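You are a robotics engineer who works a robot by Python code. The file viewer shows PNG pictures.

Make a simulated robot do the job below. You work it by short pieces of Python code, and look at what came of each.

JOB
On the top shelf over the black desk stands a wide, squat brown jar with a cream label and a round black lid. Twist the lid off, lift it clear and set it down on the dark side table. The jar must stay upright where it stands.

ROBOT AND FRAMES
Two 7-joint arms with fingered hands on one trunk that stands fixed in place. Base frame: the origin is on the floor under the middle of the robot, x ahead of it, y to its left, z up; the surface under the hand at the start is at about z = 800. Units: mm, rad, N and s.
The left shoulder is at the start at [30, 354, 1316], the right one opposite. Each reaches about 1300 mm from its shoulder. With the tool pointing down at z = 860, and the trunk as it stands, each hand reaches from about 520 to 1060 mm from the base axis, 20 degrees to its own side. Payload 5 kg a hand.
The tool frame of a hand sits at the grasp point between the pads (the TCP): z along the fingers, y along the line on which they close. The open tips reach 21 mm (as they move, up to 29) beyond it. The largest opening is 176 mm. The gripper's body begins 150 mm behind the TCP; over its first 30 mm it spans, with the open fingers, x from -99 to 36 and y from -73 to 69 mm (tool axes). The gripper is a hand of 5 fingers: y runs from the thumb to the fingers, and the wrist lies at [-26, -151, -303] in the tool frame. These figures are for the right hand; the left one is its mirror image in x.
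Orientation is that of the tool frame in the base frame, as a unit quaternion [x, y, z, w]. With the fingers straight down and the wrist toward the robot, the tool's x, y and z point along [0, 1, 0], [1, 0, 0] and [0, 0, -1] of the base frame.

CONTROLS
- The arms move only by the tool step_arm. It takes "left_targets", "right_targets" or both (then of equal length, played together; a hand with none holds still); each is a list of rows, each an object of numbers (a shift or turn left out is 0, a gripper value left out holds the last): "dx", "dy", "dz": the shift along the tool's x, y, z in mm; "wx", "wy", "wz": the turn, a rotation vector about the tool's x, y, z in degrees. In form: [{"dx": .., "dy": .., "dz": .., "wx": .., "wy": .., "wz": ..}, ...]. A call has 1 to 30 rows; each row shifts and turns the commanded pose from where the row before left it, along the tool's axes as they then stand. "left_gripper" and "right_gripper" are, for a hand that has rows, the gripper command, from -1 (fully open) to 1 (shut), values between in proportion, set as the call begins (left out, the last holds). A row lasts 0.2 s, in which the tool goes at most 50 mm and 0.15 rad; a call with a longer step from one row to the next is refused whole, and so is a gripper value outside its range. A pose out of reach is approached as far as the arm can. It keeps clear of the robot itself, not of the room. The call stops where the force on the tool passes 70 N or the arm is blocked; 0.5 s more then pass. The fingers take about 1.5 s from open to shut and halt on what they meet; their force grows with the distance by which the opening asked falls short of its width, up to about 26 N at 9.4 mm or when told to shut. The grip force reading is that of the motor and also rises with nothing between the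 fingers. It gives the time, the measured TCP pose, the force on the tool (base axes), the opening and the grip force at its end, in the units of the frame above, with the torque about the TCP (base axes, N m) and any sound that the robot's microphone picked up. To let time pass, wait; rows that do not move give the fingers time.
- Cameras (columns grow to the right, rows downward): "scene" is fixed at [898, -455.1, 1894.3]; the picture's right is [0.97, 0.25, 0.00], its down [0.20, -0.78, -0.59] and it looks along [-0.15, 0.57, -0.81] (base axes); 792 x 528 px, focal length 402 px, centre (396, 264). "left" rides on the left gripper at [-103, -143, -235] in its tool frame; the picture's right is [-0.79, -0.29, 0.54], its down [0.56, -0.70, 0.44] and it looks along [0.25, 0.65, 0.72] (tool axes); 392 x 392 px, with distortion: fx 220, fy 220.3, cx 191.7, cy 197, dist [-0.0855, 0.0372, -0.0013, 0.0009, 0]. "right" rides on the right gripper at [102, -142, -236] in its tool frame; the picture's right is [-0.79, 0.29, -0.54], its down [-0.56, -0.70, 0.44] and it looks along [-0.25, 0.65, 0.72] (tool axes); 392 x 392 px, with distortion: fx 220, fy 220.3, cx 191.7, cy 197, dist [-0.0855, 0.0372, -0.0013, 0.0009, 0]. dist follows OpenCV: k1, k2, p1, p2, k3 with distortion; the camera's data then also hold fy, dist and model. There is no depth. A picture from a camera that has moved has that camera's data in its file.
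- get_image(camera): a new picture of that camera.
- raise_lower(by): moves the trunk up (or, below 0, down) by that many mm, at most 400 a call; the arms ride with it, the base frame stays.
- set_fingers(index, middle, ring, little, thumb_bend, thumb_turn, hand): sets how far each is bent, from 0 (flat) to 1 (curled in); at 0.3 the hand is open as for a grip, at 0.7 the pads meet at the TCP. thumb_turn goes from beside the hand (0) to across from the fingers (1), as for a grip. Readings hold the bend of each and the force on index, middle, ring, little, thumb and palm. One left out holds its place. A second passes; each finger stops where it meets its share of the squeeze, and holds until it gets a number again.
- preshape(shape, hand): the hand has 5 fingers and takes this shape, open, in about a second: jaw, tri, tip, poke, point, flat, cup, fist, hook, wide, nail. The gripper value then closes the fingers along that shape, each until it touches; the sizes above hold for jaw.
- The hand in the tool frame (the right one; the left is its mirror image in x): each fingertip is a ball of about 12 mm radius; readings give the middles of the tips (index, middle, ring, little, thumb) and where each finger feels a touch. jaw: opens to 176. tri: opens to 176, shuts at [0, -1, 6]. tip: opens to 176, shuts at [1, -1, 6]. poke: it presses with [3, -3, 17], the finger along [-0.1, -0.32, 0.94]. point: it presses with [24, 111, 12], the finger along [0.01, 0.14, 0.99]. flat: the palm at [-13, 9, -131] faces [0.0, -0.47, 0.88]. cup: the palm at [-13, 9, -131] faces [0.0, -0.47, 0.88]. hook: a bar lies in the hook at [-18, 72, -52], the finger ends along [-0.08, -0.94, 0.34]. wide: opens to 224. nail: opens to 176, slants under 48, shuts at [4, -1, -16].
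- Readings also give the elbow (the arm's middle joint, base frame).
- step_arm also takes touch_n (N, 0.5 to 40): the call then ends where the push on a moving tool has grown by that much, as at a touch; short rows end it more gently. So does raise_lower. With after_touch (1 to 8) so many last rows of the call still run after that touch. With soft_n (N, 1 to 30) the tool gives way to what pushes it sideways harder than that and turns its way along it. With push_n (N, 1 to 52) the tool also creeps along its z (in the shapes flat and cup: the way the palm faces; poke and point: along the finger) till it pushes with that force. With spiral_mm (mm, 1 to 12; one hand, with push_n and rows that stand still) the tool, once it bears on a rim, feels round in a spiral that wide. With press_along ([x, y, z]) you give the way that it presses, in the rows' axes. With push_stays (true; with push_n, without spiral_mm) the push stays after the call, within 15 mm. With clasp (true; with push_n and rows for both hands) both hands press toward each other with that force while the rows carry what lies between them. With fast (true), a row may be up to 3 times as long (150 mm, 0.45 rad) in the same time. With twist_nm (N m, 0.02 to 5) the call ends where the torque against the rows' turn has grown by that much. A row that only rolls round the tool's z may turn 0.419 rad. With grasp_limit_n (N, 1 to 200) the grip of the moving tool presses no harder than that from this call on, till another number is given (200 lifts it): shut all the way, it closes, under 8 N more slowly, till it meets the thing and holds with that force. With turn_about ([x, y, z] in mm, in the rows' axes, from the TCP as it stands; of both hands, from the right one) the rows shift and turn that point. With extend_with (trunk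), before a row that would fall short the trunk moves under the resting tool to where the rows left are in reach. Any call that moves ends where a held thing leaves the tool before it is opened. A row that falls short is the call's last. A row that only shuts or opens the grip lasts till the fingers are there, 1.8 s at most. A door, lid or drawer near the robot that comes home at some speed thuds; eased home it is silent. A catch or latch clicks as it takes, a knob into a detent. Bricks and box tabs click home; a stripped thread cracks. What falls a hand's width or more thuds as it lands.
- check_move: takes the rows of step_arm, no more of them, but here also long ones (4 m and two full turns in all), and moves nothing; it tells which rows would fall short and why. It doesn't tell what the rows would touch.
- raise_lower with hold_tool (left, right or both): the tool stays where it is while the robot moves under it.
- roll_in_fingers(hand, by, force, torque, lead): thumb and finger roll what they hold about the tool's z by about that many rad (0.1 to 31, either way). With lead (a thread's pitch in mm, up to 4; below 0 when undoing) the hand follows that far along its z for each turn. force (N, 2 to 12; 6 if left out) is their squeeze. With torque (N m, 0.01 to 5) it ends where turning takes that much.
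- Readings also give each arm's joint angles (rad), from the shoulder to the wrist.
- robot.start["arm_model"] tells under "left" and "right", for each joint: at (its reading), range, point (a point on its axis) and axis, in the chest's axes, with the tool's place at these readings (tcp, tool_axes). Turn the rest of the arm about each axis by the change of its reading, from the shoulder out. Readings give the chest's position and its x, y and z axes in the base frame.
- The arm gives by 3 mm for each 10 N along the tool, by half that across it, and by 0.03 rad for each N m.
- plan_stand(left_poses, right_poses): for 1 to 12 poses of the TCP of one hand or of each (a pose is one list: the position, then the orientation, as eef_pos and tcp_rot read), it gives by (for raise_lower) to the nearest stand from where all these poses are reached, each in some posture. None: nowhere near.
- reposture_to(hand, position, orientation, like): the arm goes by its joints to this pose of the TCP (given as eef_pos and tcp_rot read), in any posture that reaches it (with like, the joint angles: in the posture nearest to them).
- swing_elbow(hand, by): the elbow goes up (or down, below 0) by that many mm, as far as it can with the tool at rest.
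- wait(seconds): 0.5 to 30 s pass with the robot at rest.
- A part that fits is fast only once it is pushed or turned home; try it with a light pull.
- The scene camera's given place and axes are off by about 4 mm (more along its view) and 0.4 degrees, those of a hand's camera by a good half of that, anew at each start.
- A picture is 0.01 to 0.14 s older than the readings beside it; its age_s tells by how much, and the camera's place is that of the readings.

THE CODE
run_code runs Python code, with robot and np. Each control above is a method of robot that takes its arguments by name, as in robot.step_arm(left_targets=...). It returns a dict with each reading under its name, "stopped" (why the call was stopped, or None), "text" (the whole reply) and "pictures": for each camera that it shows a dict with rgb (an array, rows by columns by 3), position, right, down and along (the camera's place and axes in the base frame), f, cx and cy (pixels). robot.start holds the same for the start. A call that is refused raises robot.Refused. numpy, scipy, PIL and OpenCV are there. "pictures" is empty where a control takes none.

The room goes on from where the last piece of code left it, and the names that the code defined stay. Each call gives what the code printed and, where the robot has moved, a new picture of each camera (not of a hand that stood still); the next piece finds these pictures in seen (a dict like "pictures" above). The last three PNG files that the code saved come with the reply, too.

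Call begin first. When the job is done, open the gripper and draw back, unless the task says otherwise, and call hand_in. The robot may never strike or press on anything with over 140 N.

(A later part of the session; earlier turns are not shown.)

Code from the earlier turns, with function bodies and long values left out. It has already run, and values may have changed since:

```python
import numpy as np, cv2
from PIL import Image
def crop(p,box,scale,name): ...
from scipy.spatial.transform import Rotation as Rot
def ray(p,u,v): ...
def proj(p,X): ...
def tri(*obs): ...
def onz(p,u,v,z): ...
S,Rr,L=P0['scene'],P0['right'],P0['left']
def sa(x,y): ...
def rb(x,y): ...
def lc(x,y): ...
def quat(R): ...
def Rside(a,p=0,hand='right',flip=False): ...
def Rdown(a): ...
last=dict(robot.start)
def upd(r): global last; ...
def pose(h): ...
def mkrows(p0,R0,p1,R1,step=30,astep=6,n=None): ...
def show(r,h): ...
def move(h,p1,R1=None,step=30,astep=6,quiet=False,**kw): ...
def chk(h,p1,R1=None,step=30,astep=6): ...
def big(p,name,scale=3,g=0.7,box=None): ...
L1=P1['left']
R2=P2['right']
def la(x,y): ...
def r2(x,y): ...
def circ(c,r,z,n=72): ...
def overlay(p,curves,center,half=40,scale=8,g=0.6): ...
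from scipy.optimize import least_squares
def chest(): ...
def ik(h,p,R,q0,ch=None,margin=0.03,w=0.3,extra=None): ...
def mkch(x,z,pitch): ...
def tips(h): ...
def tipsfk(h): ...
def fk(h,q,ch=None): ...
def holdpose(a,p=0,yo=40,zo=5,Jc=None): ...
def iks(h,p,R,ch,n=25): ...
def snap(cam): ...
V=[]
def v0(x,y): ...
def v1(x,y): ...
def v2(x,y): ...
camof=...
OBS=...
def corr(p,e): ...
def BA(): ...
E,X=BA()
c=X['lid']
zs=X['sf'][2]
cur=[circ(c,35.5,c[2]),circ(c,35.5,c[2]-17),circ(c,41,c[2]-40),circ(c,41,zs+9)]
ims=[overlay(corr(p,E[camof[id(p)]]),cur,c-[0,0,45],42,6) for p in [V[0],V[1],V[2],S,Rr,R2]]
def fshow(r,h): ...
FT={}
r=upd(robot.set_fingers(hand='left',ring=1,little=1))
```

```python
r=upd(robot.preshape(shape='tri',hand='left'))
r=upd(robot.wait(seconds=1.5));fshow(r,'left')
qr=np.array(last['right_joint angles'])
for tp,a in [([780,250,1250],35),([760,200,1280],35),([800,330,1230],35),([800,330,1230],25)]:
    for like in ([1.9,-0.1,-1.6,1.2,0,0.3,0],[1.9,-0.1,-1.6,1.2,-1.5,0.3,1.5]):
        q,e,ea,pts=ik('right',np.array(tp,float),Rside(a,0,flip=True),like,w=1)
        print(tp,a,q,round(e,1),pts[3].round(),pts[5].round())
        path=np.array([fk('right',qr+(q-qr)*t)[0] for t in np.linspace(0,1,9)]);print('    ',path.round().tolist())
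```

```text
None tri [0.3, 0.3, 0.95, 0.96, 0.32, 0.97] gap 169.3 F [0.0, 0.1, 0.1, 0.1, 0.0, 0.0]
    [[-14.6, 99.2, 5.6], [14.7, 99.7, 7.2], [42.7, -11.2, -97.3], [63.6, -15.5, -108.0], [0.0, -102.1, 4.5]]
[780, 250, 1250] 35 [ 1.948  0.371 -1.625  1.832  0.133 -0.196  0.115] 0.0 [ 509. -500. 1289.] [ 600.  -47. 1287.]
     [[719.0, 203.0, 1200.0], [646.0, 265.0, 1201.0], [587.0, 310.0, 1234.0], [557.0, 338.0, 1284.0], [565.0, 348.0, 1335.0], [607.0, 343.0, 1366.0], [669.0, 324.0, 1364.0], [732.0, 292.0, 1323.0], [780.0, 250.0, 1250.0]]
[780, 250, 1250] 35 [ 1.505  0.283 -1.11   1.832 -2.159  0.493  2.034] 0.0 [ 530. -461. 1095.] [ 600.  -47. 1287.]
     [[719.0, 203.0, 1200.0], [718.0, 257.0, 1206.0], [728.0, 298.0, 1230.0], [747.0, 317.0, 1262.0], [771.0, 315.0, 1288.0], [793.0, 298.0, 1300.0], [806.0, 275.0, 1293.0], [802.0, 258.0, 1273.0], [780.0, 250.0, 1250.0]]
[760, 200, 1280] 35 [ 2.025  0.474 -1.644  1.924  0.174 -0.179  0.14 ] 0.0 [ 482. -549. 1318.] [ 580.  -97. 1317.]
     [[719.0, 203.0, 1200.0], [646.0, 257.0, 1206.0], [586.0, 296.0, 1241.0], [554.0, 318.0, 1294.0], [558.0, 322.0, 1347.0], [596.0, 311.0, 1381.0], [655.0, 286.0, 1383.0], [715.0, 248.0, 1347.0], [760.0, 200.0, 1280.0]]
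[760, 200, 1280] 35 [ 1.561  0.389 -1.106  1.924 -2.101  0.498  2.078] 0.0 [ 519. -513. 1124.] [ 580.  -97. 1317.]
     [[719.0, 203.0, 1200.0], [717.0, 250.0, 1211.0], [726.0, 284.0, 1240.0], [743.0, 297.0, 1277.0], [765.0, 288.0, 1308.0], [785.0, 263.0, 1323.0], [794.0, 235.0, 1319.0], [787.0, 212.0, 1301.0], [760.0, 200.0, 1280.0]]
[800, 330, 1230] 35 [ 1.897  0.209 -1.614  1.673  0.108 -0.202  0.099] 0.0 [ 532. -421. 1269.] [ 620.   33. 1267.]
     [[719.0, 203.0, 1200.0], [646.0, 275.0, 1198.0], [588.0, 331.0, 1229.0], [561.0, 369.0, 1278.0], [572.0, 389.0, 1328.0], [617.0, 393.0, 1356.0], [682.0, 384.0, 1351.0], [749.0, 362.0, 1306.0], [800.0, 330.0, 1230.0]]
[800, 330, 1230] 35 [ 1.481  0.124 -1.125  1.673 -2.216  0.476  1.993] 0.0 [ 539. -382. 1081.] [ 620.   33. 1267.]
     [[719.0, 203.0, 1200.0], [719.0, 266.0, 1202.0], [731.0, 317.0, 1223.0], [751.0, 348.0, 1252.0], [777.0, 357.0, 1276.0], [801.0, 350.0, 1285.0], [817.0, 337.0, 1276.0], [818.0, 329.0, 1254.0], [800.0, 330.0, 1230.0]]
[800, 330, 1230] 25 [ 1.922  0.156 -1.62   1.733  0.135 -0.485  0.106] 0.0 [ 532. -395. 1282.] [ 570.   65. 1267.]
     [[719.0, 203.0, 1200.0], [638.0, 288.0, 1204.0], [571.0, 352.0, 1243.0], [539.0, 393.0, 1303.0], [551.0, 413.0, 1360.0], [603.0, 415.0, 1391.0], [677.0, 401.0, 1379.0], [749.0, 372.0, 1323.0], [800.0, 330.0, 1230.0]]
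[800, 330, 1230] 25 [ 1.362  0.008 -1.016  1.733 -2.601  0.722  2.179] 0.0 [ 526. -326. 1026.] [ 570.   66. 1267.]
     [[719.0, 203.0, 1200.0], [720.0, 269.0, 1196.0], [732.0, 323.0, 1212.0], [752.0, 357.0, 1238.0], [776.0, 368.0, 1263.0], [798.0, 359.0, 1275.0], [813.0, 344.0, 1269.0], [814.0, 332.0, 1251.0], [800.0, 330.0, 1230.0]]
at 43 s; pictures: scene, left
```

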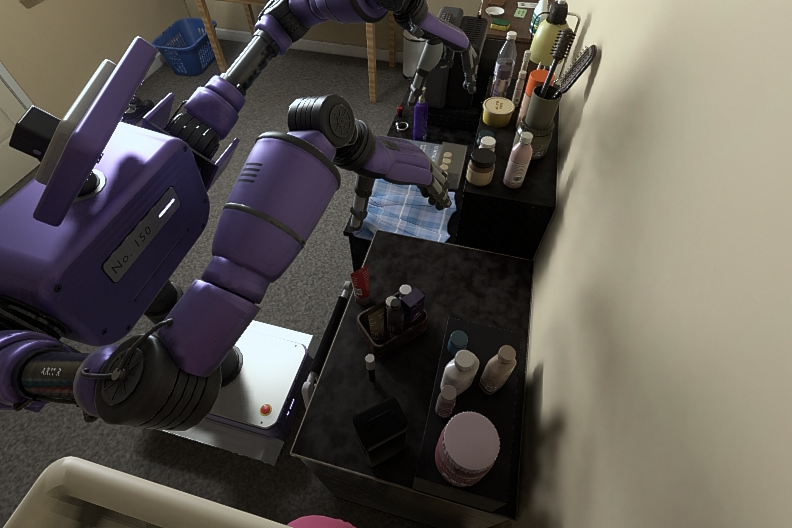

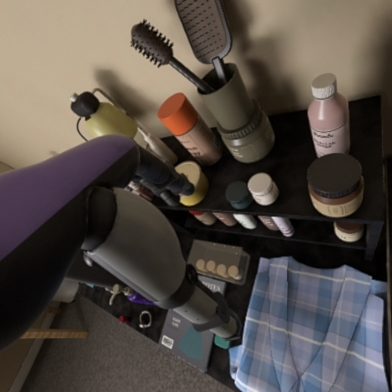

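```python
try:
    r=upd(robot.reposture_to(hand='right',position=[780,250,1250],orientation=quat(Rside(35,0,flip=True)),like=[1.948,0.371,-1.625,1.832,0.133,-0.196,0.115]))
    show(r,'right')
    r=upd(robot.set_fingers(hand='right',index=.33,middle=.33,ring=0,little=0,thumb_bend=.7,thumb_turn=1))
    r=upd(robot.wait(seconds=2.5));fshow(r,'right')
except robot.Refused as e: print('refused',e)
```

```text
stopped: None
  right eef_pos [780.3, 250.7, 1249.0]
  right tcp_rot [-0.214, 0.674, 0.214, 0.674]
  right force [-0.9, -0.8, 0.5]
  right torque [-0.02, -0.02, 0.01]
  right finger_gap 175.8
  right grip_force 0.0
  right finger forces [0.0, 0.1, 0.0, 0.0, 0.0, 0.0]
  right joint angles [1.943, 0.372, -1.62, 1.836, 0.12, -0.197, 0.108]
  right elbow [514.0, -500.5, 1283.3]
  chest [47.3, 0.1, 1166.4] [[0.9914, 0.0, -0.1306], [0.0, 1.0, -0.0003], [0.1306, 0.0003, 0.9914]]
None fingers [0.33, 0.33, 0.0, 0.0, 0.73, 1.0] gap 85.2 F [0.0, 0.0, 0.0, 0.0, 0.0, 0.0]
    [[10.0, 94.5, 6.6], [-18.9, 93.8, 6.2], [-56.9, 171.2, -42.1], [-92.3, 134.0, -63.2], [2.1, -6.3, 1.5]]
at 55 s; pictures: scene, right
```

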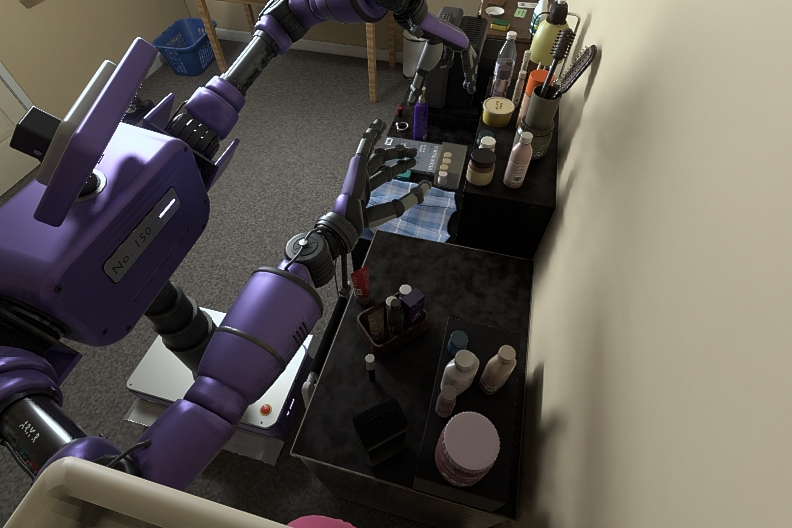

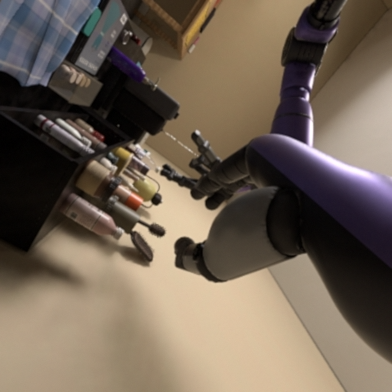

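```python
big(Rr,'a.png',4,0.6,(140,240,392,392))
big(seen['scene'],'b.png',3,0.6,(0,330,400,528))
for u,v in [(207,318),(215,345),(205,362),(260,358),(330,362),(375,365),(240,298),(330,300),(255,380)]:
    o,d=ray(Rr,u,v);print(u,v,[(o+d*(y-o[1])/d[1]).round().tolist() for y in (-350,-450)])
```

```text
207 318 [[762.0, -350.0, 753.0], [806.0, -450.0, 605.0]]
215 345 [[662.0, -350.0, 845.0], [688.0, -450.0, 713.0]]
205 362 [[603.0, -350.0, 807.0], [619.0, -450.0, 668.0]]
260 358 [[637.0, -350.0, 1065.0], [659.0, -450.0, 971.0]]
330 362 [[645.0, -350.0, 1269.0], [668.0, -450.0, 1211.0]]
375 365 [[649.0, -350.0, 1356.0], [674.0, -450.0, 1313.0]]
240 298 [[829.0, -350.0, 939.0], [885.0, -450.0, 823.0]]
330 300 [[782.0, -350.0, 1285.0], [830.0, -450.0, 1230.0]]
255 380 [[583.0, -350.0, 1054.0], [595.0, -450.0, 958.0]]
at 55 s; pictures: a.png, b.png
```

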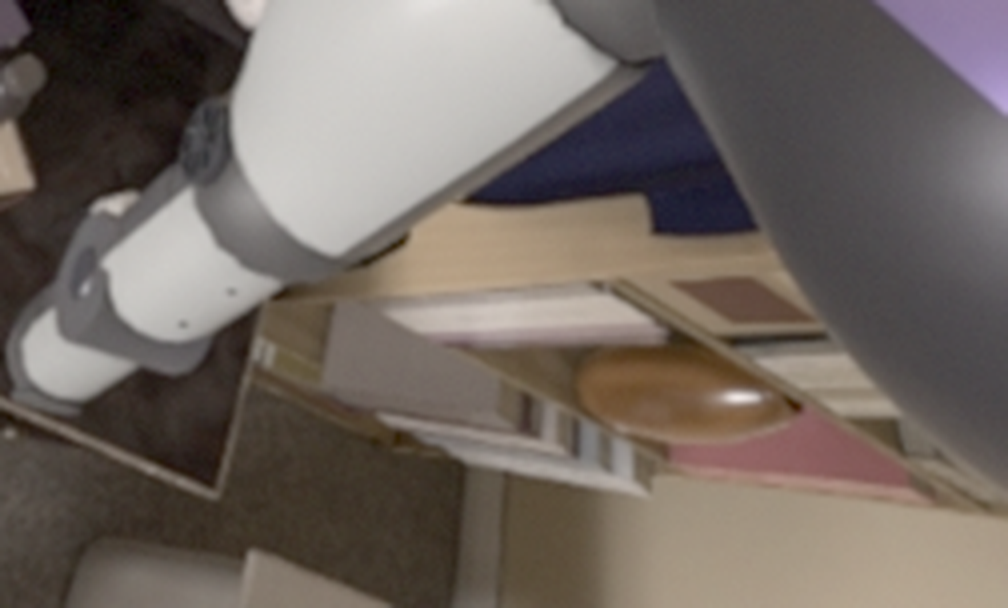

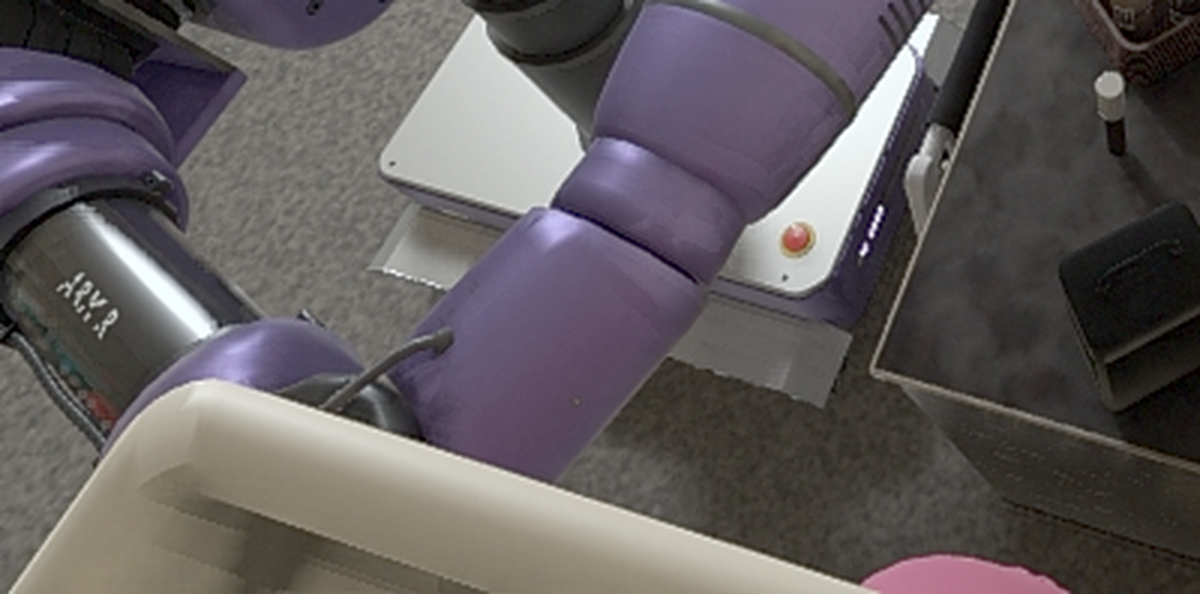

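```python
r=move('left',[770,740,1170],Rdown(35),left_gripper=0.0)
chk('right',[830,380,1190],Rside(33,0,flip=True))
r=move('right',[830,380,1190],Rside(33,0,flip=True))
r=upd(robot.raise_lower(by=-100,hold_tool='both'));show(r,'right');show(r,'left')
print(r['trunk travel left (down, up)'])
```

```text
stopped: None
  left eef_pos [769.5, 741.5, 1171.8]
  left tcp_rot [0.462, 0.887, 0.001, 0.002]
  left force [-0.3, -0.3, 1.8]
  left torque [0.13, -0.08, 0.05]
  left finger_gap 102.2
  left grip_force 0.1
  left finger forces [0.0, 0.0, 0.0, 0.0, 0.0, 0.0]
  left joint angles [2.585, 1.192, -2.066, 1.604, 1.358, -1.511, 0.922]
  left elbow [195.5, 806.1, 1317.9]
  chest [46.3, -0.2, 1164.2] [[0.9913, 0.0, -0.1315], [0.0, 1.0, 0.0003], [0.1315, -0.0003, 0.9913]]
every row is in reach
right fingertips at the last pose, as now bent (base frame): [[787.0, 463.0, 1178.0], [786.0, 463.0, 1207.0], [703.0, 501.0, 1245.0], [706.0, 457.0, 1281.0], [835.0, 375.0, 1187.0]]
stopped: None
  right eef_pos [832.3, 382.7, 1187.4]
  right tcp_rot [-0.201, 0.68, 0.197, 0.677]
  right force [0.8, 0.7, -0.2]
  right torque [0.02, -0.01, -0.03]
  right finger_gap 85.4
  right grip_force 0.1
  right finger forces [0.0, 0.0, 0.0, 0.0, 0.0, 0.0]
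  right joint angles [1.826, 0.086, -1.607, 1.529, 0.065, -0.223, 0.061]
  right elbow [545.6, -361.2, 1227.8]
  chest [47.9, 0.2, 1165.1] [[0.9912, 0.0, -0.1322], [0.0, 1.0, -0.0003], [0.1322, 0.0003, 0.9912]]
stopped: None
  right eef_pos [833.3, 382.8, 1189.2]
  right tcp_rot [-0.201, 0.68, 0.198, 0.677]
  right force [0.0, 0.7, -1.2]
  right torque [-0.03, -0.02, 0.01]
  right finger_gap 85.4
  right grip_force 0.0
  right finger forces [0.0, 0.0, 0.0, 0.1, 0.1, 0.1]
  right joint angles [2.1, 0.086, -1.634, 1.534, 0.248, -0.216, 0.068]
  right elbow [542.0, -359.4, 1225.4]
  chest [65.6, -0.1, 1067.3] [[0.9771, 0.0, -0.2128], [0.0, 1.0, -0.0002], [0.2128, 0.0002, 0.9771]]
stopped: None
  left eef_pos [772.9, 740.5, 1168.8]
  left tcp_rot [0.462, 0.887, 0.002, 0.002]
  left force [0.3, -0.3, 0.0]
  left torque [0.02, -0.01, 0.0]
  left finger_gap 87.8
  left grip_force 0.0
  left finger forces [0.1, 0.0, 0.0, 0.0, 0.0, 0.0]
  left joint angles [2.723, 1.129, -1.984, 1.497, 1.401, -1.632, 0.84]
  left elbow [223.1, 791.4, 1254.1]
  chest [65.6, -0.1, 1067.3] [[0.9771, 0.0, -0.2128], [0.0, 1.0, -0.0002], [0.2128, 0.0002, 0.9771]]
[-225.0, 576.0]
at 63 s; pictures: scene, right, left
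```

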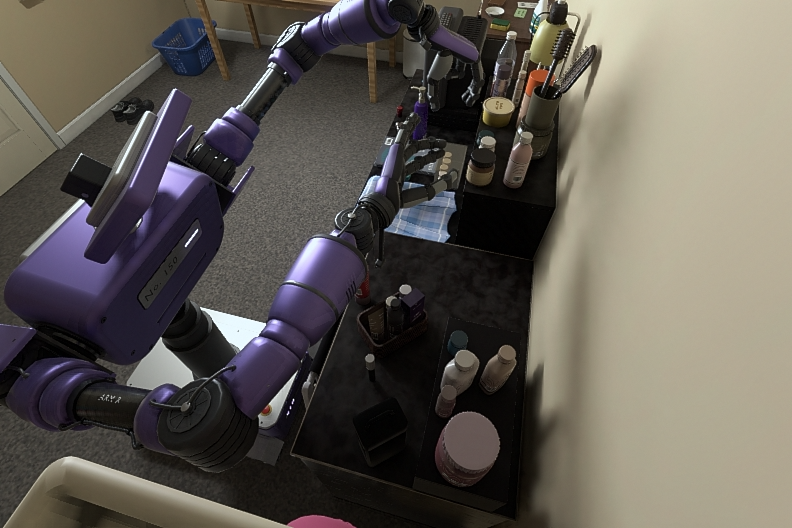

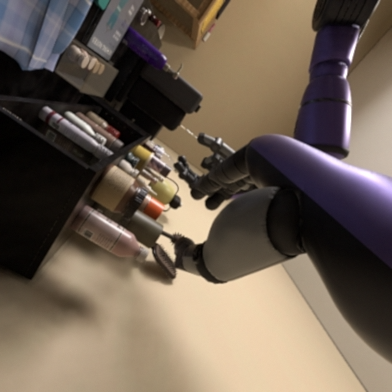

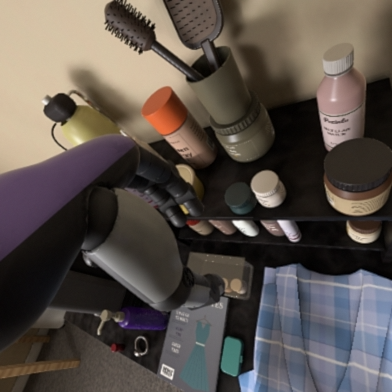

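```python
JC=np.array([902.5,558.0])
J=np.array([902.5,558,1057.])
for yo in [40,25]:
  for a in [20,25,30,35,40]:
    p,R=holdpose(a,0,yo,5)
    p0,R0=pose('right')
    pu=p+[0,0,95]
    rows=mkrows(p0,R0,pu,R)+mkrows(pu,R,p,R)
    t=robot.check_move(right_targets=rows)['text']
    q,e,ea,pts=ik('right',p,R,last['right_joint angles'],margin=0.0)
    print(yo,a,t.split('right fingertips')[0].strip()[:400],q,round(e,1))
p0,R0=pose('left')
pu=np.array([902.5,558,1160]);pl=np.array([902.5,558,1120])
rows=mkrows(p0,R0,pu,Rdown(50))+mkrows(pu,Rdown(50),pl,Rdown(50))+mkrows(pl,Rdown(50),pl,Rdown(120),astep=5)
print(len(rows),robot.check_move(left_targets=rows)['text'])
```

```text
40 20 every row is in reach [ 1.855 -0.303 -1.623  1.067  0.032 -0.373  0.081] 0.0
40 25 every row is in reach [ 1.831 -0.277 -1.595  1.044  0.047 -0.239  0.024] 0.0
40 30 every row is in reach [ 1.823 -0.263 -1.586  1.002  0.09  -0.095 -0.032] 0.0
40 35 every row is in reach [ 1.83  -0.26  -1.602  0.938  0.14   0.059 -0.067] 0.0
40 40 every row is in reach [ 1.842 -0.273 -1.633  0.849  0.175  0.226 -0.072] 0.0
25 20 every row is in reach [ 1.856 -0.334 -1.626  1.034  0.034 -0.371  0.083] 0.0
25 25 every row is in reach [ 1.833 -0.306 -1.596  1.019  0.046 -0.242  0.028] 0.0
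25 30 every row is in reach [ 1.823 -0.288 -1.586  0.985  0.087 -0.103 -0.029] 0.0
25 35 every row is in reach [ 1.829 -0.281 -1.6    0.929  0.137  0.047 -0.065] 0.0
25 40 every row is in reach [ 1.841 -0.289 -1.63   0.85   0.173  0.208 -0.072] 0.0
24 left hand would fall short: row 24 (row 24: joint 3, 6 at its end (1 is at the shoulder); short by 1.0 mm and 0.087 rad; another posture of the arm reaches the last pose; with extend_with the robot looks for a place from which the rows are in reach)
left fingertips at the last pose, as now bent (base frame): [[886.0, 614.0, 1114.0], [859.0, 600.0, 1114.0], [869.0, 525.0, 1218.0], [854.0, 514.0, 1229.0], [930.0, 508.0, 1116.0]]
at 63 s; pictures: scene
```

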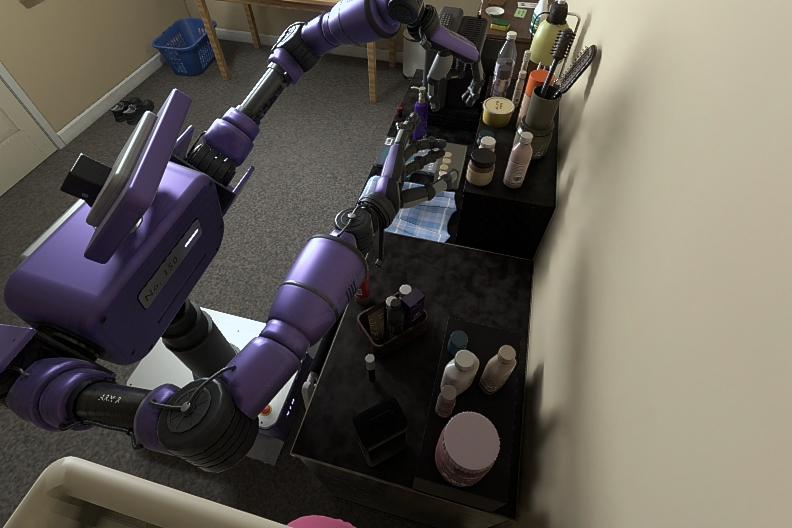

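```python
r=upd(robot.set_fingers(hand='right',index=.31,middle=.31,thumb_bend=.58))
r=upd(robot.wait(seconds=1));fshow(r,'right')
ft=np.array(last['right_fingertips']);print('centre',(ft[0]+ft[1])/4+ft[4]/2)
pH,RH=holdpose(27,0,30,5)
print(pH)
r=move('right',pH+[0,0,110]-RH[:,2]*25,RH,step=20)
print(tips('right'))
```

```text
None fingers [0.33, 0.31, 0.0, 0.0, 0.4, 1.0] gap 121.0 F [0.0, 0.0, 0.0, 0.0, 0.0, 0.1]
    [[10.0, 94.5, 6.6], [-19.3, 98.0, 6.7], [-56.9, 171.2, -42.1], [-92.3, 134.0, -63.2], [0.7, -41.2, 3.0]]
centre [-1.975 27.525  4.825]
[ 911.665  529.    1057.   ]
stopped: None
  right eef_pos [887.8, 516.5, 1168.4]
  right tcp_rot [-0.165, 0.687, 0.162, 0.689]
  right force [-1.3, -0.6, 0.0]
  right torque [-0.02, 0.01, -0.06]
  right finger_gap 121.1
  right grip_force 0.0
  right finger forces [0.0, 0.0, 0.0, 0.0, 0.0, 0.0]
  right joint angles [2.072, -0.253, -1.665, 1.093, 0.246, -0.216, 0.072]
  right elbow [528.3, -193.0, 1200.8]
  chest [66.1, -0.7, 1064.8] [[0.9766, 0.0, -0.215], [0.0, 1.0, 0.0], [0.215, 0.0, 0.9766]]
[[ 851.219  603.83  1157.96 ]
 [ 849.086  607.504 1187.34 ]
 [ 772.97   650.653 1224.406]
 [ 770.729  608.06  1259.946]
 [ 909.599  481.008 1167.605]]
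at 68 s; pictures: scene, right
```

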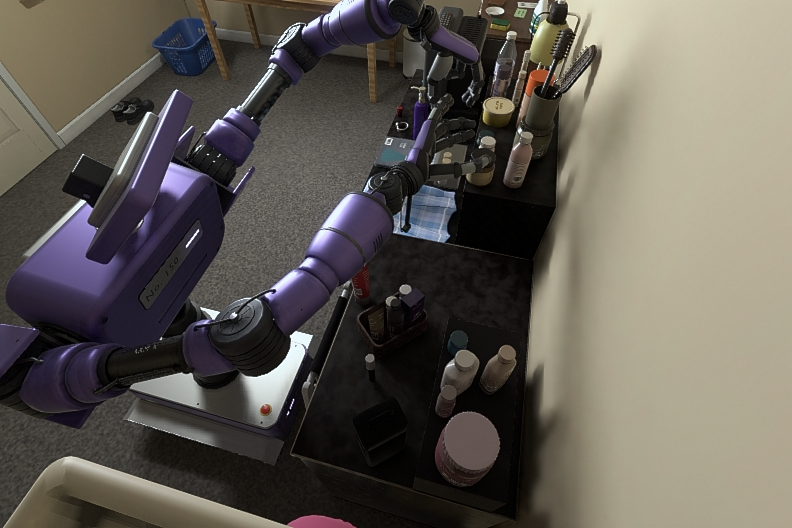

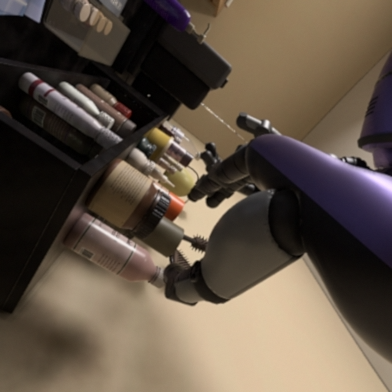

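```python
R3=seen['right']
def jarcurves(c=(902.5,558),top=1122,zs=1025):
    return [circ(c,36.5,top),circ(c,36.5,top-17),circ(c,41.5,1085),circ(c,41.5,zs+2)]
edge=[np.linspace([865.5,492.7,1025],[1144,492.7,1025],60),np.linspace([865.5,492.7,1025],[865.5,800,1025],60)]
a_=overlay(corr(R3,E['right']),jarcurves()+edge+[tips('right')],[902,558,1075],70,7)
b_=overlay(corr(R3,E['right']),[],[902,558,1075],70,7)
Image.fromarray(np.hstack([a_,b_])).save('a.png')
Lw=robot.get_image(camera='left')['pictures']['left'];big(Lw,'b.png',2.5,0.6)
```

```text
at 68 s; pictures: a.png, b.png
```

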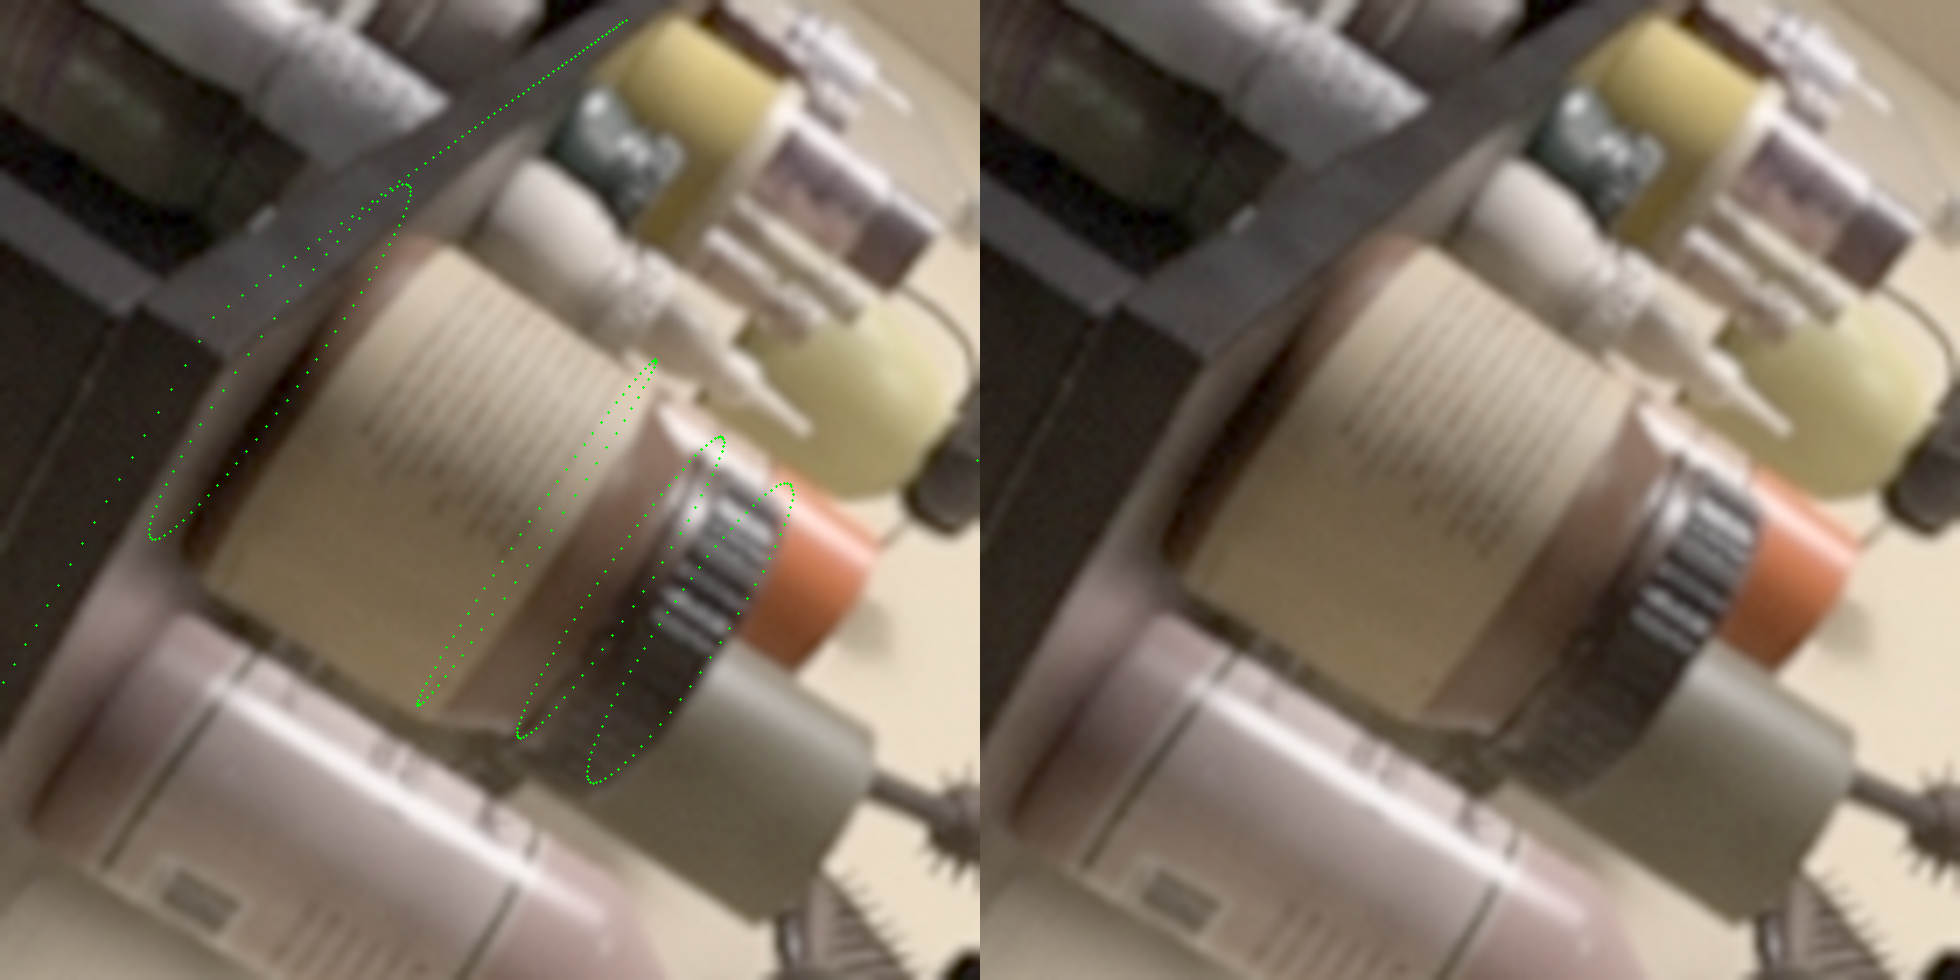

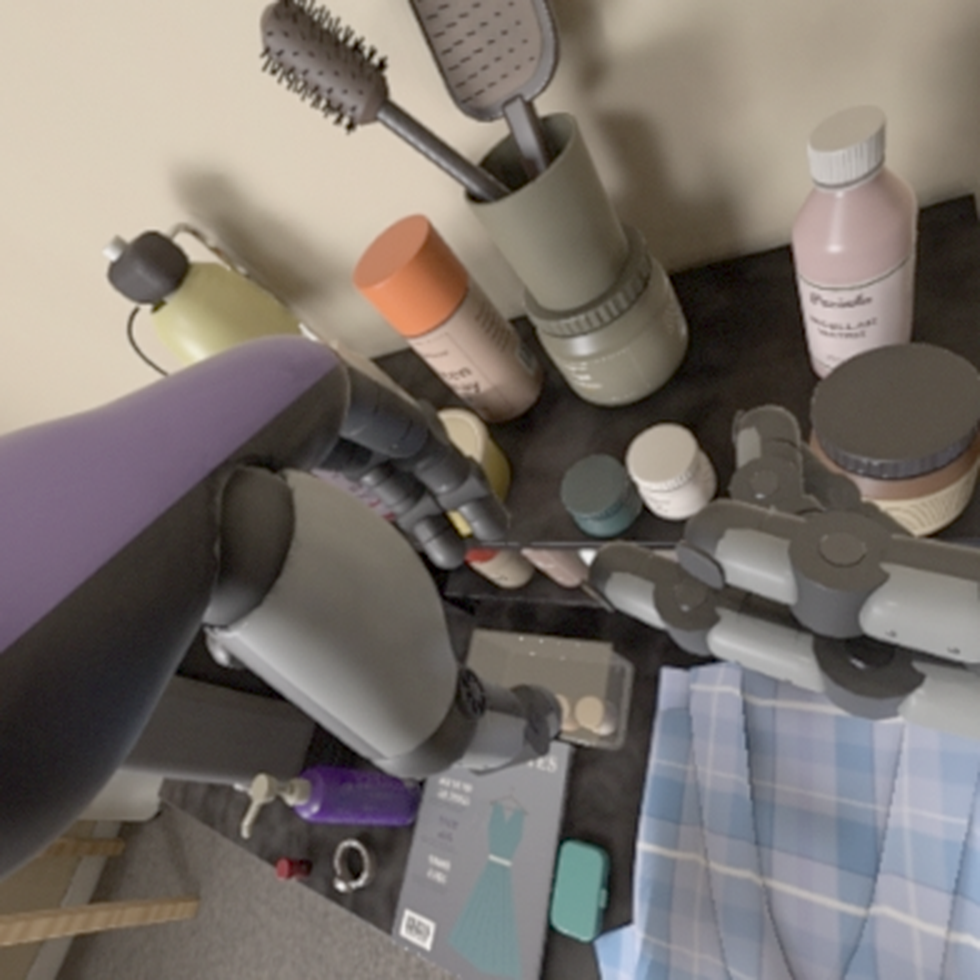

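```python
uv=proj(corr(R3,E['right']),[902,558,1075])[0];x0=int(uv[0]-70);y0=int(uv[1]-70)
def r3(x,y):return (R3,x0+x/7-.5,y0+y/7-.5)
camof[id(R3)]='right';camof[id(Lw)]='left'
def lw(x,y):return (Lw,x/2.5-.5,y/2.5-.5)
OBS['sf'].append(r3(225,355));OBS['lid'].append(r3(682,640));OBS['pink'].append(lw(847,128));OBS['white'].append(lw(662,453))
E,X=BA()
for pt in [(225,355),(600,65),(100,580),(10,735)]:
    o,d=ray(corr(R3,E['right']),*r3(*pt)[1:])
    print(pt,(o+d*(492.7-o[1])/d[1]).round(1),(o+d*(865.5-o[0])/d[0]).round(1))
c=X['lid']
a_=overlay(corr(R3,E['right']),[circ(c,36.5,c[2]),circ(c,36.5,c[2]-17),circ(c,41.5,1088),circ(c,41.5,1040),circ(c,39,1031)],[902,558,1075],70,7)
Image.fromarray(a_).save('a.png')
```

```text
lid [ 903.1  557.9 1123. ] [0.7 0.9 1.3] [0.1, 0.6, 0.4, 0.6, 1.0, 0.5, 0.5, 0.4, 0.4]
pink [1009.4  569.7 1206.3] [1.  0.9 1.5] [0.4, 0.6, 1.1, 0.4, 0.1, 1.0, 0.3, 0.6, 0.1]
white [ 909.3  689.4 1084.9] [1.1 1.2 2.1] [0.5, 1.2, 1.1, 0.2, 0.3, 0.4, 0.2]
sb [1144.   492.8 1029.2] [2.1 1.2 2.3] [0.2, 1.4, 0.5, 1.0, 0.6, 0.5, 0.4]
sf [ 865.9  492.  1028.8] [0.8 0.9 1.3] [0.7, 1.3, 1.1, 1.1, 0.9, 1.5, 0.5, 1.0, 0.8]
tfl [587.5 460.2 800.9] [1.1 1.3 3. ] [0.2, 0.4, 0.2, 0.4]
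tbl [1143.   461.9  800.8] [2.8 2.5 4.3] [0.3, 0.7, 0.5, 1.4]
bw [763.5 149.4 943.4] [1.9 1.5 4.1] [0.7, 1.0, 0.2]
tfr [ 587.6 -311.9  810.5] [2.3 3.3 5.8] [0.1, 0.1]
teal2 [ 930.9   -5.9 1026.1] [2.  1.8 2.9] [0.2, 0.6, 0.3]
{'scene': array([-2.052, -0.131, -4.565,  0.007, -0.001, -0.   ]), 'left': array([-1.913, -0.584, -1.755,  0.001, -0.001, -0.   ]), 'right': array([ 2.674, -0.032,  0.426, -0.001,  0.   , -0.002])}
(225, 355) [ 867.1  492.7 1029.1] [ 865.5  490.  1029.6]
(600, 65) [ 797.8  492.7 1050.9] [ 865.5  745.2 1030.6]
(100, 580) [ 914.5  492.7 1030. ] [ 865.5  433.3 1040.7]
(10, 735) [ 952.5  492.7 1030. ] [ 865.5  406.2 1045.6]
at 68 s; pictures: a.png
```

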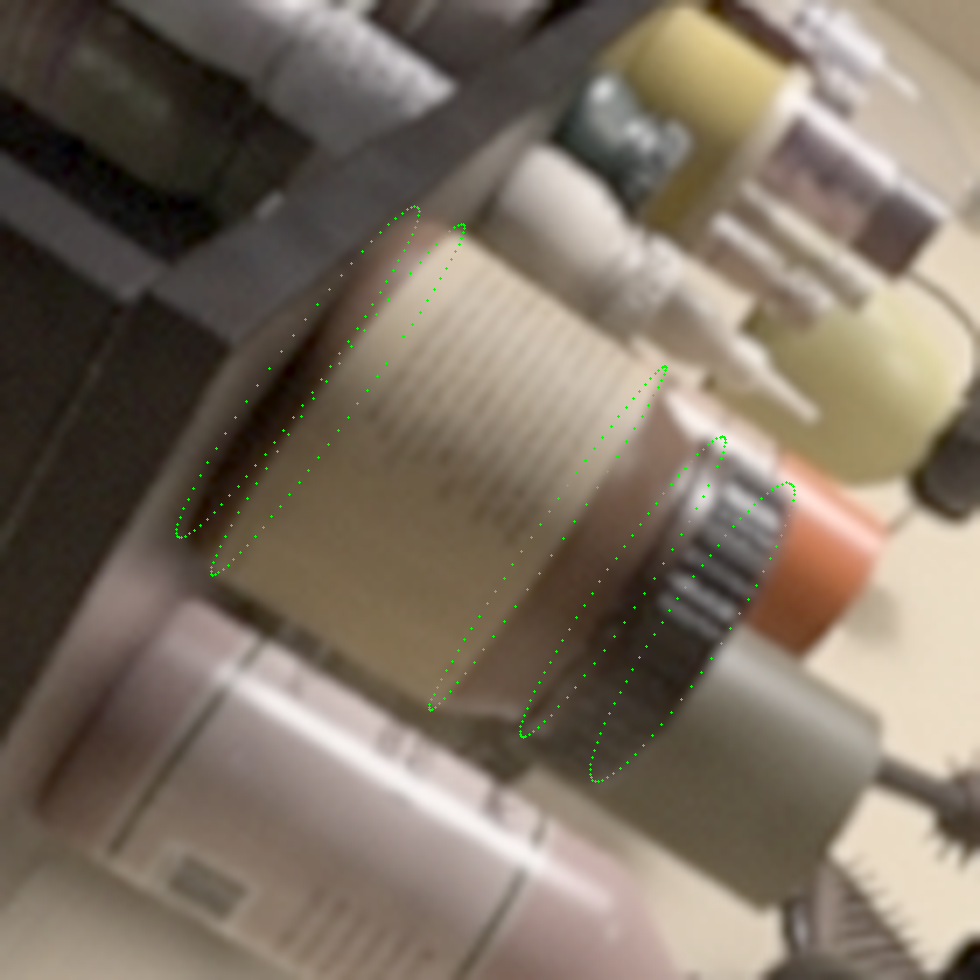

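```python
JC=np.array([903.0,558.0]);J=np.array([903,558,1061.])
pH,RH=holdpose(27,0,28,4)
r=move('right',pH+[0,0,80],RH,step=10,touch_n=5,quiet=True);print(r['stopped'],r['right_eef_pos'],pH)
if not r['stopped']:
    r=move('right',pH+[0,0,15],RH,step=8,touch_n=4)
t=tips('right');print(t,np.linalg.norm(t[:,:2]-JC,axis=1))
fshow(r,'right')
Lw2=robot.get_image(camera='left')['pictures']['left'];big(Lw2,'b.png',5,0.6,(240,80,392,300))
```

```text
None [912.7, 532.2, 1138.8] [ 912.148  531.236 1061.   ]
stopped: None
  right eef_pos [912.2, 531.4, 1078.9]
  right tcp_rot [-0.167, 0.687, 0.165, 0.687]
  right force [-1.1, 0.1, -0.3]
  right torque [-0.02, -0.02, -0.03]
  right finger_gap 121.1
  right grip_force 0.0
  right finger forces [0.1, 0.0, 0.0, 0.0, 0.0, 0.1]
  right joint angles [1.876, -0.291, -1.6, 1.007, 0.106, -0.176, -0.007]
  right elbow [535.8, -175.3, 1111.1]
  chest [66.1, -0.5, 1064.9] [[0.9766, 0.0, -0.215], [0.0, 1.0, -0.0002], [0.215, 0.0002, 0.9766]]
[[ 874.93   618.46  1068.636]
 [ 873.57   622.684 1097.423]
 [ 796.537  664.645 1135.357]
 [ 794.727  622.012 1170.873]
 [ 934.263  496.074 1078.012]] [ 66.658  71.064 150.69  125.78   69.37 ]
None fingers [0.33, 0.31, 0.0, 0.0, 0.4, 1.0] gap 121.1 F [0.1, 0.0, 0.0, 0.0, 0.0, 0.1]
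    [[10.0, 94.5, 6.6], [-18.8, 98.8, 7.3], [-56.9, 171.2, -42.1], [-92.3, 134.0, -63.2], [1.0, -41.5, 3.5]]
at 73 s; pictures: scene, right, b.png
```

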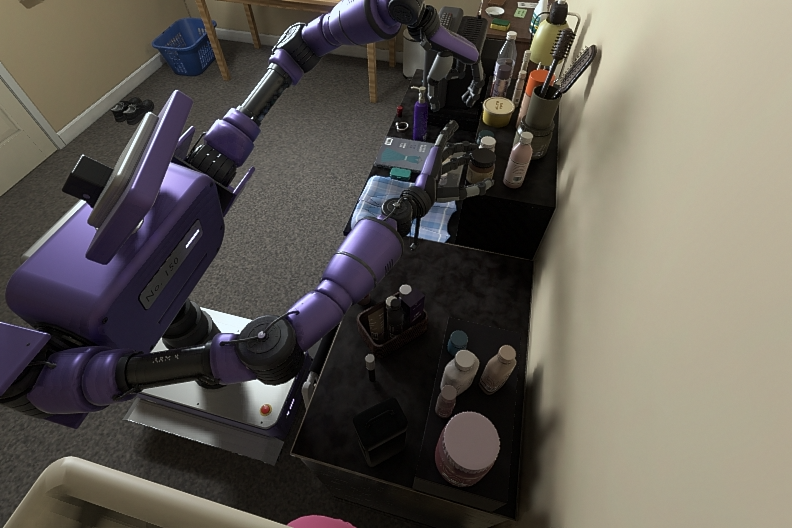

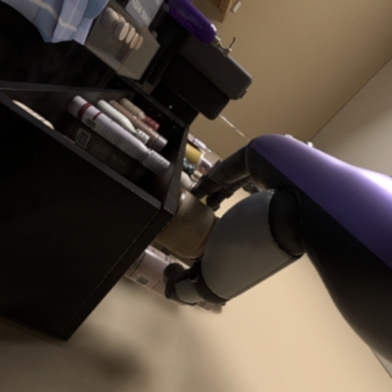

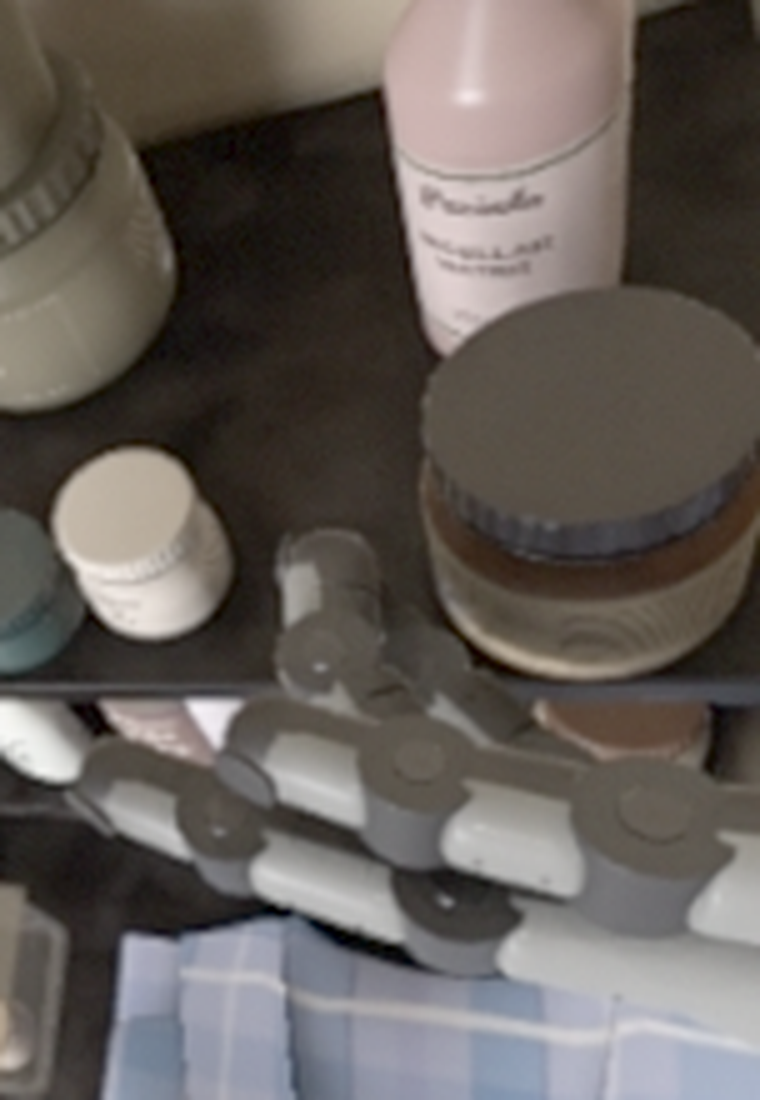

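```python
r=upd(robot.wait(seconds=0.5));print(r['right_eef_pos'])
r=move('right',pH+[0,0,0.5],RH,step=4,touch_n=3,quiet=True);print(r['stopped'],r['right_eef_pos'],r['right_force'])
r=upd(robot.wait(seconds=0.5));print(r['right_eef_pos'],r['right_force'])
t=tips('right');print(t,np.linalg.norm(t[:,:2]-JC,axis=1))
if t[0,2]>1047:
    r=upd(robot.set_fingers(hand='right',index=.365,middle=.365,thumb_bend=.615))
    r=upd(robot.wait(seconds=0.7));fshow(r,'right')
    t=tips('right');print(t,np.linalg.norm(t[:,:2]-JC,axis=1))
```

```text
[911.9, 531.1, 1078.6]
None [913.8, 530.3, 1061.2] [-0.1, 0.3, 0.0]
[913.7, 530.7, 1061.0] [0.3, -0.9, -0.7]
[[ 876.307  617.722 1050.868]
 [ 874.415  621.854 1079.862]
 [ 797.873  663.708 1117.679]
 [ 796.133  621.024 1153.137]
 [ 935.812  495.406 1060.056]] [ 65.416  69.961 149.083 124.067  70.673]
None fingers [0.36, 0.36, 0.0, 0.0, 0.48, 1.0] gap 102.8 F [0.1, 0.0, 0.1, 0.1, 0.1, 0.0]
    [[10.1, 87.6, 6.5], [-18.8, 86.0, 7.6], [-56.9, 171.2, -42.1], [-92.3, 134.0, -63.2], [1.1, -29.4, 3.5]]
[[ 879.491  611.575 1050.755]
 [ 881.181  610.733 1079.658]
 [ 798.037  663.945 1117.557]
 [ 796.227  621.312 1153.073]
 [ 930.239  506.139 1060.079]] [ 58.506  57.069 149.136 124.133  58.579]
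at 77 s; pictures: scene, right
```

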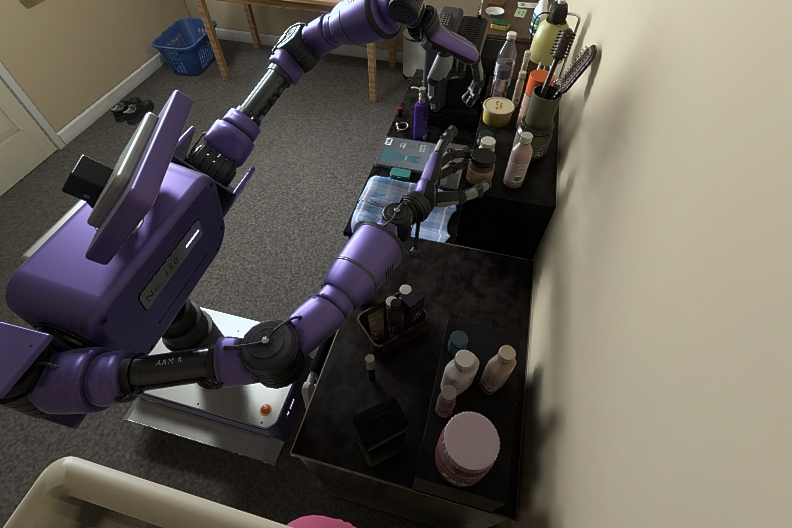

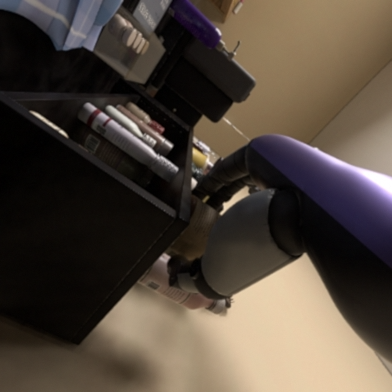

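```python
r=upd(robot.set_fingers(hand='right',index=.43,middle=.43,thumb_bend=.68))
r=upd(robot.wait(seconds=1));fshow(r,'right');show(r,'right')
t=tips('right');print(t,np.linalg.norm(t[:,:2]-JC,axis=1))
print(r['text'])
Lw3=robot.get_image(camera='left')['pictures']['left'];big(Lw3,'b.png',5,0.6,(240,80,392,300))
```

```text
None fingers [0.4, 0.41, 0.0, 0.0, 0.68, 1.0] gap 81.4 F [8.1, 11.3, 0.0, 0.0, 19.0, 0.1]
    [[11.3, 77.3, 7.3], [-19.0, 76.4, 6.5], [-56.9, 171.2, -42.1], [-92.3, 134.0, -63.2], [1.9, -19.6, 4.7]]
stopped: None
  right eef_pos [911.6, 530.4, 1060.7]
  right tcp_rot [-0.167, 0.687, 0.165, 0.687]
  right force [-1.5, -0.6, 2.5]
  right torque [-0.05, -0.07, 0.01]
  right finger_gap 81.4
  right grip_force 19.0
  right finger forces [8.1, 11.3, 0.0, 0.0, 19.0, 0.1]
  right joint angles [1.84, -0.29, -1.585, 1.011, 0.077, -0.178, -0.023]
  right elbow [538.8, -175.5, 1092.9]
  chest [66.0, -0.6, 1064.8] [[0.9766, 0.0, -0.2149], [0.0, 1.0, -0.0001], [0.2149, 0.0001, 0.9766]]
[[ 882.807  602.473 1049.183]
 [ 882.486  601.391 1079.485]
 [ 795.937  663.645 1117.157]
 [ 794.127  621.012 1152.673]
 [ 924.732  515.103 1058.851]] [ 48.843  47.996 150.41  125.793  48.088]
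time_s: 79.5
left_eef_pos: [770.6, 740.9, 1170.6]
left_tcp_rot: [0.462, 0.887, 0.001, 0.002]
left_force: [0.0, -0.4, 0.6]
left_mean force: [-0.27, -0.15, 0.06]
left_torque: [0.01, -0.01, 0.01]
left_finger_gap: 87.8
left_grip_force: 0.1
left_shape: tri
left_bend: [0.5, 0.5, 0.95, 0.96, 0.5, 1.0]
left_finger forces: [0.0, 0.0, 0.0, 0.0, 0.1, 0.0]
left_fingertips: [[-15.1, 56.6, 7.0], [15.6, 57.3, 7.2], [43.6, -13.1, -96.6], [62.9, -15.6, -108.0], [0.2, -57.9, 4.2]]
left_joint angles: [2.726, 1.127, -1.983, 1.494, 1.401, -1.634, 0.836]
left_elbow: [224.7, 791.1, 1252.2]
right_eef_pos: [911.6, 530.4, 1060.7]
right_tcp_rot: [-0.167, 0.687, 0.165, 0.687]
right_force: [-1.5, -0.6, 2.5]
right_mean force: [-1.51, -0.61, 2.57]
right_torque: [-0.05, -0.07, 0.01]
right_finger_gap: 81.4
right_grip_force: 19.0
right_shape: fingers
right_bend: [0.4, 0.41, 0.0, 0.0, 0.68, 1.0]
right_finger forces: [8.1, 11.3, 0.0, 0.0, 19.0, 0.1]
right_fingertips: [[11.3, 77.3, 7.3], [-19.0, 76.4, 6.5], [-56.9, 171.2, -42.1], [-92.3, 134.0, -63.2], [1.9, -19.6, 4.7]]
right_touch: [[11.5, 67.8, 6.5], [-18.5, 68.8, 6.7], -, -, [1.3, -7.8, 6.4]]
right_joint angles: [1.84, -0.29, -1.585, 1.011, 0.077, -0.178, -0.023]
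right_elbow: [538.8, -175.5, 1092.9]
trunk travel left (down, up): [-225.0, 576.0]
chest position: [66.0, -0.6, 1064.8]
chest axes: [[0.9766, 0.0, -0.2149], [0.0, 1.0, -0.0001], [0.2149, 0.0001, 0.9766]]
at 79 s; pictures: scene, right, b.png
```

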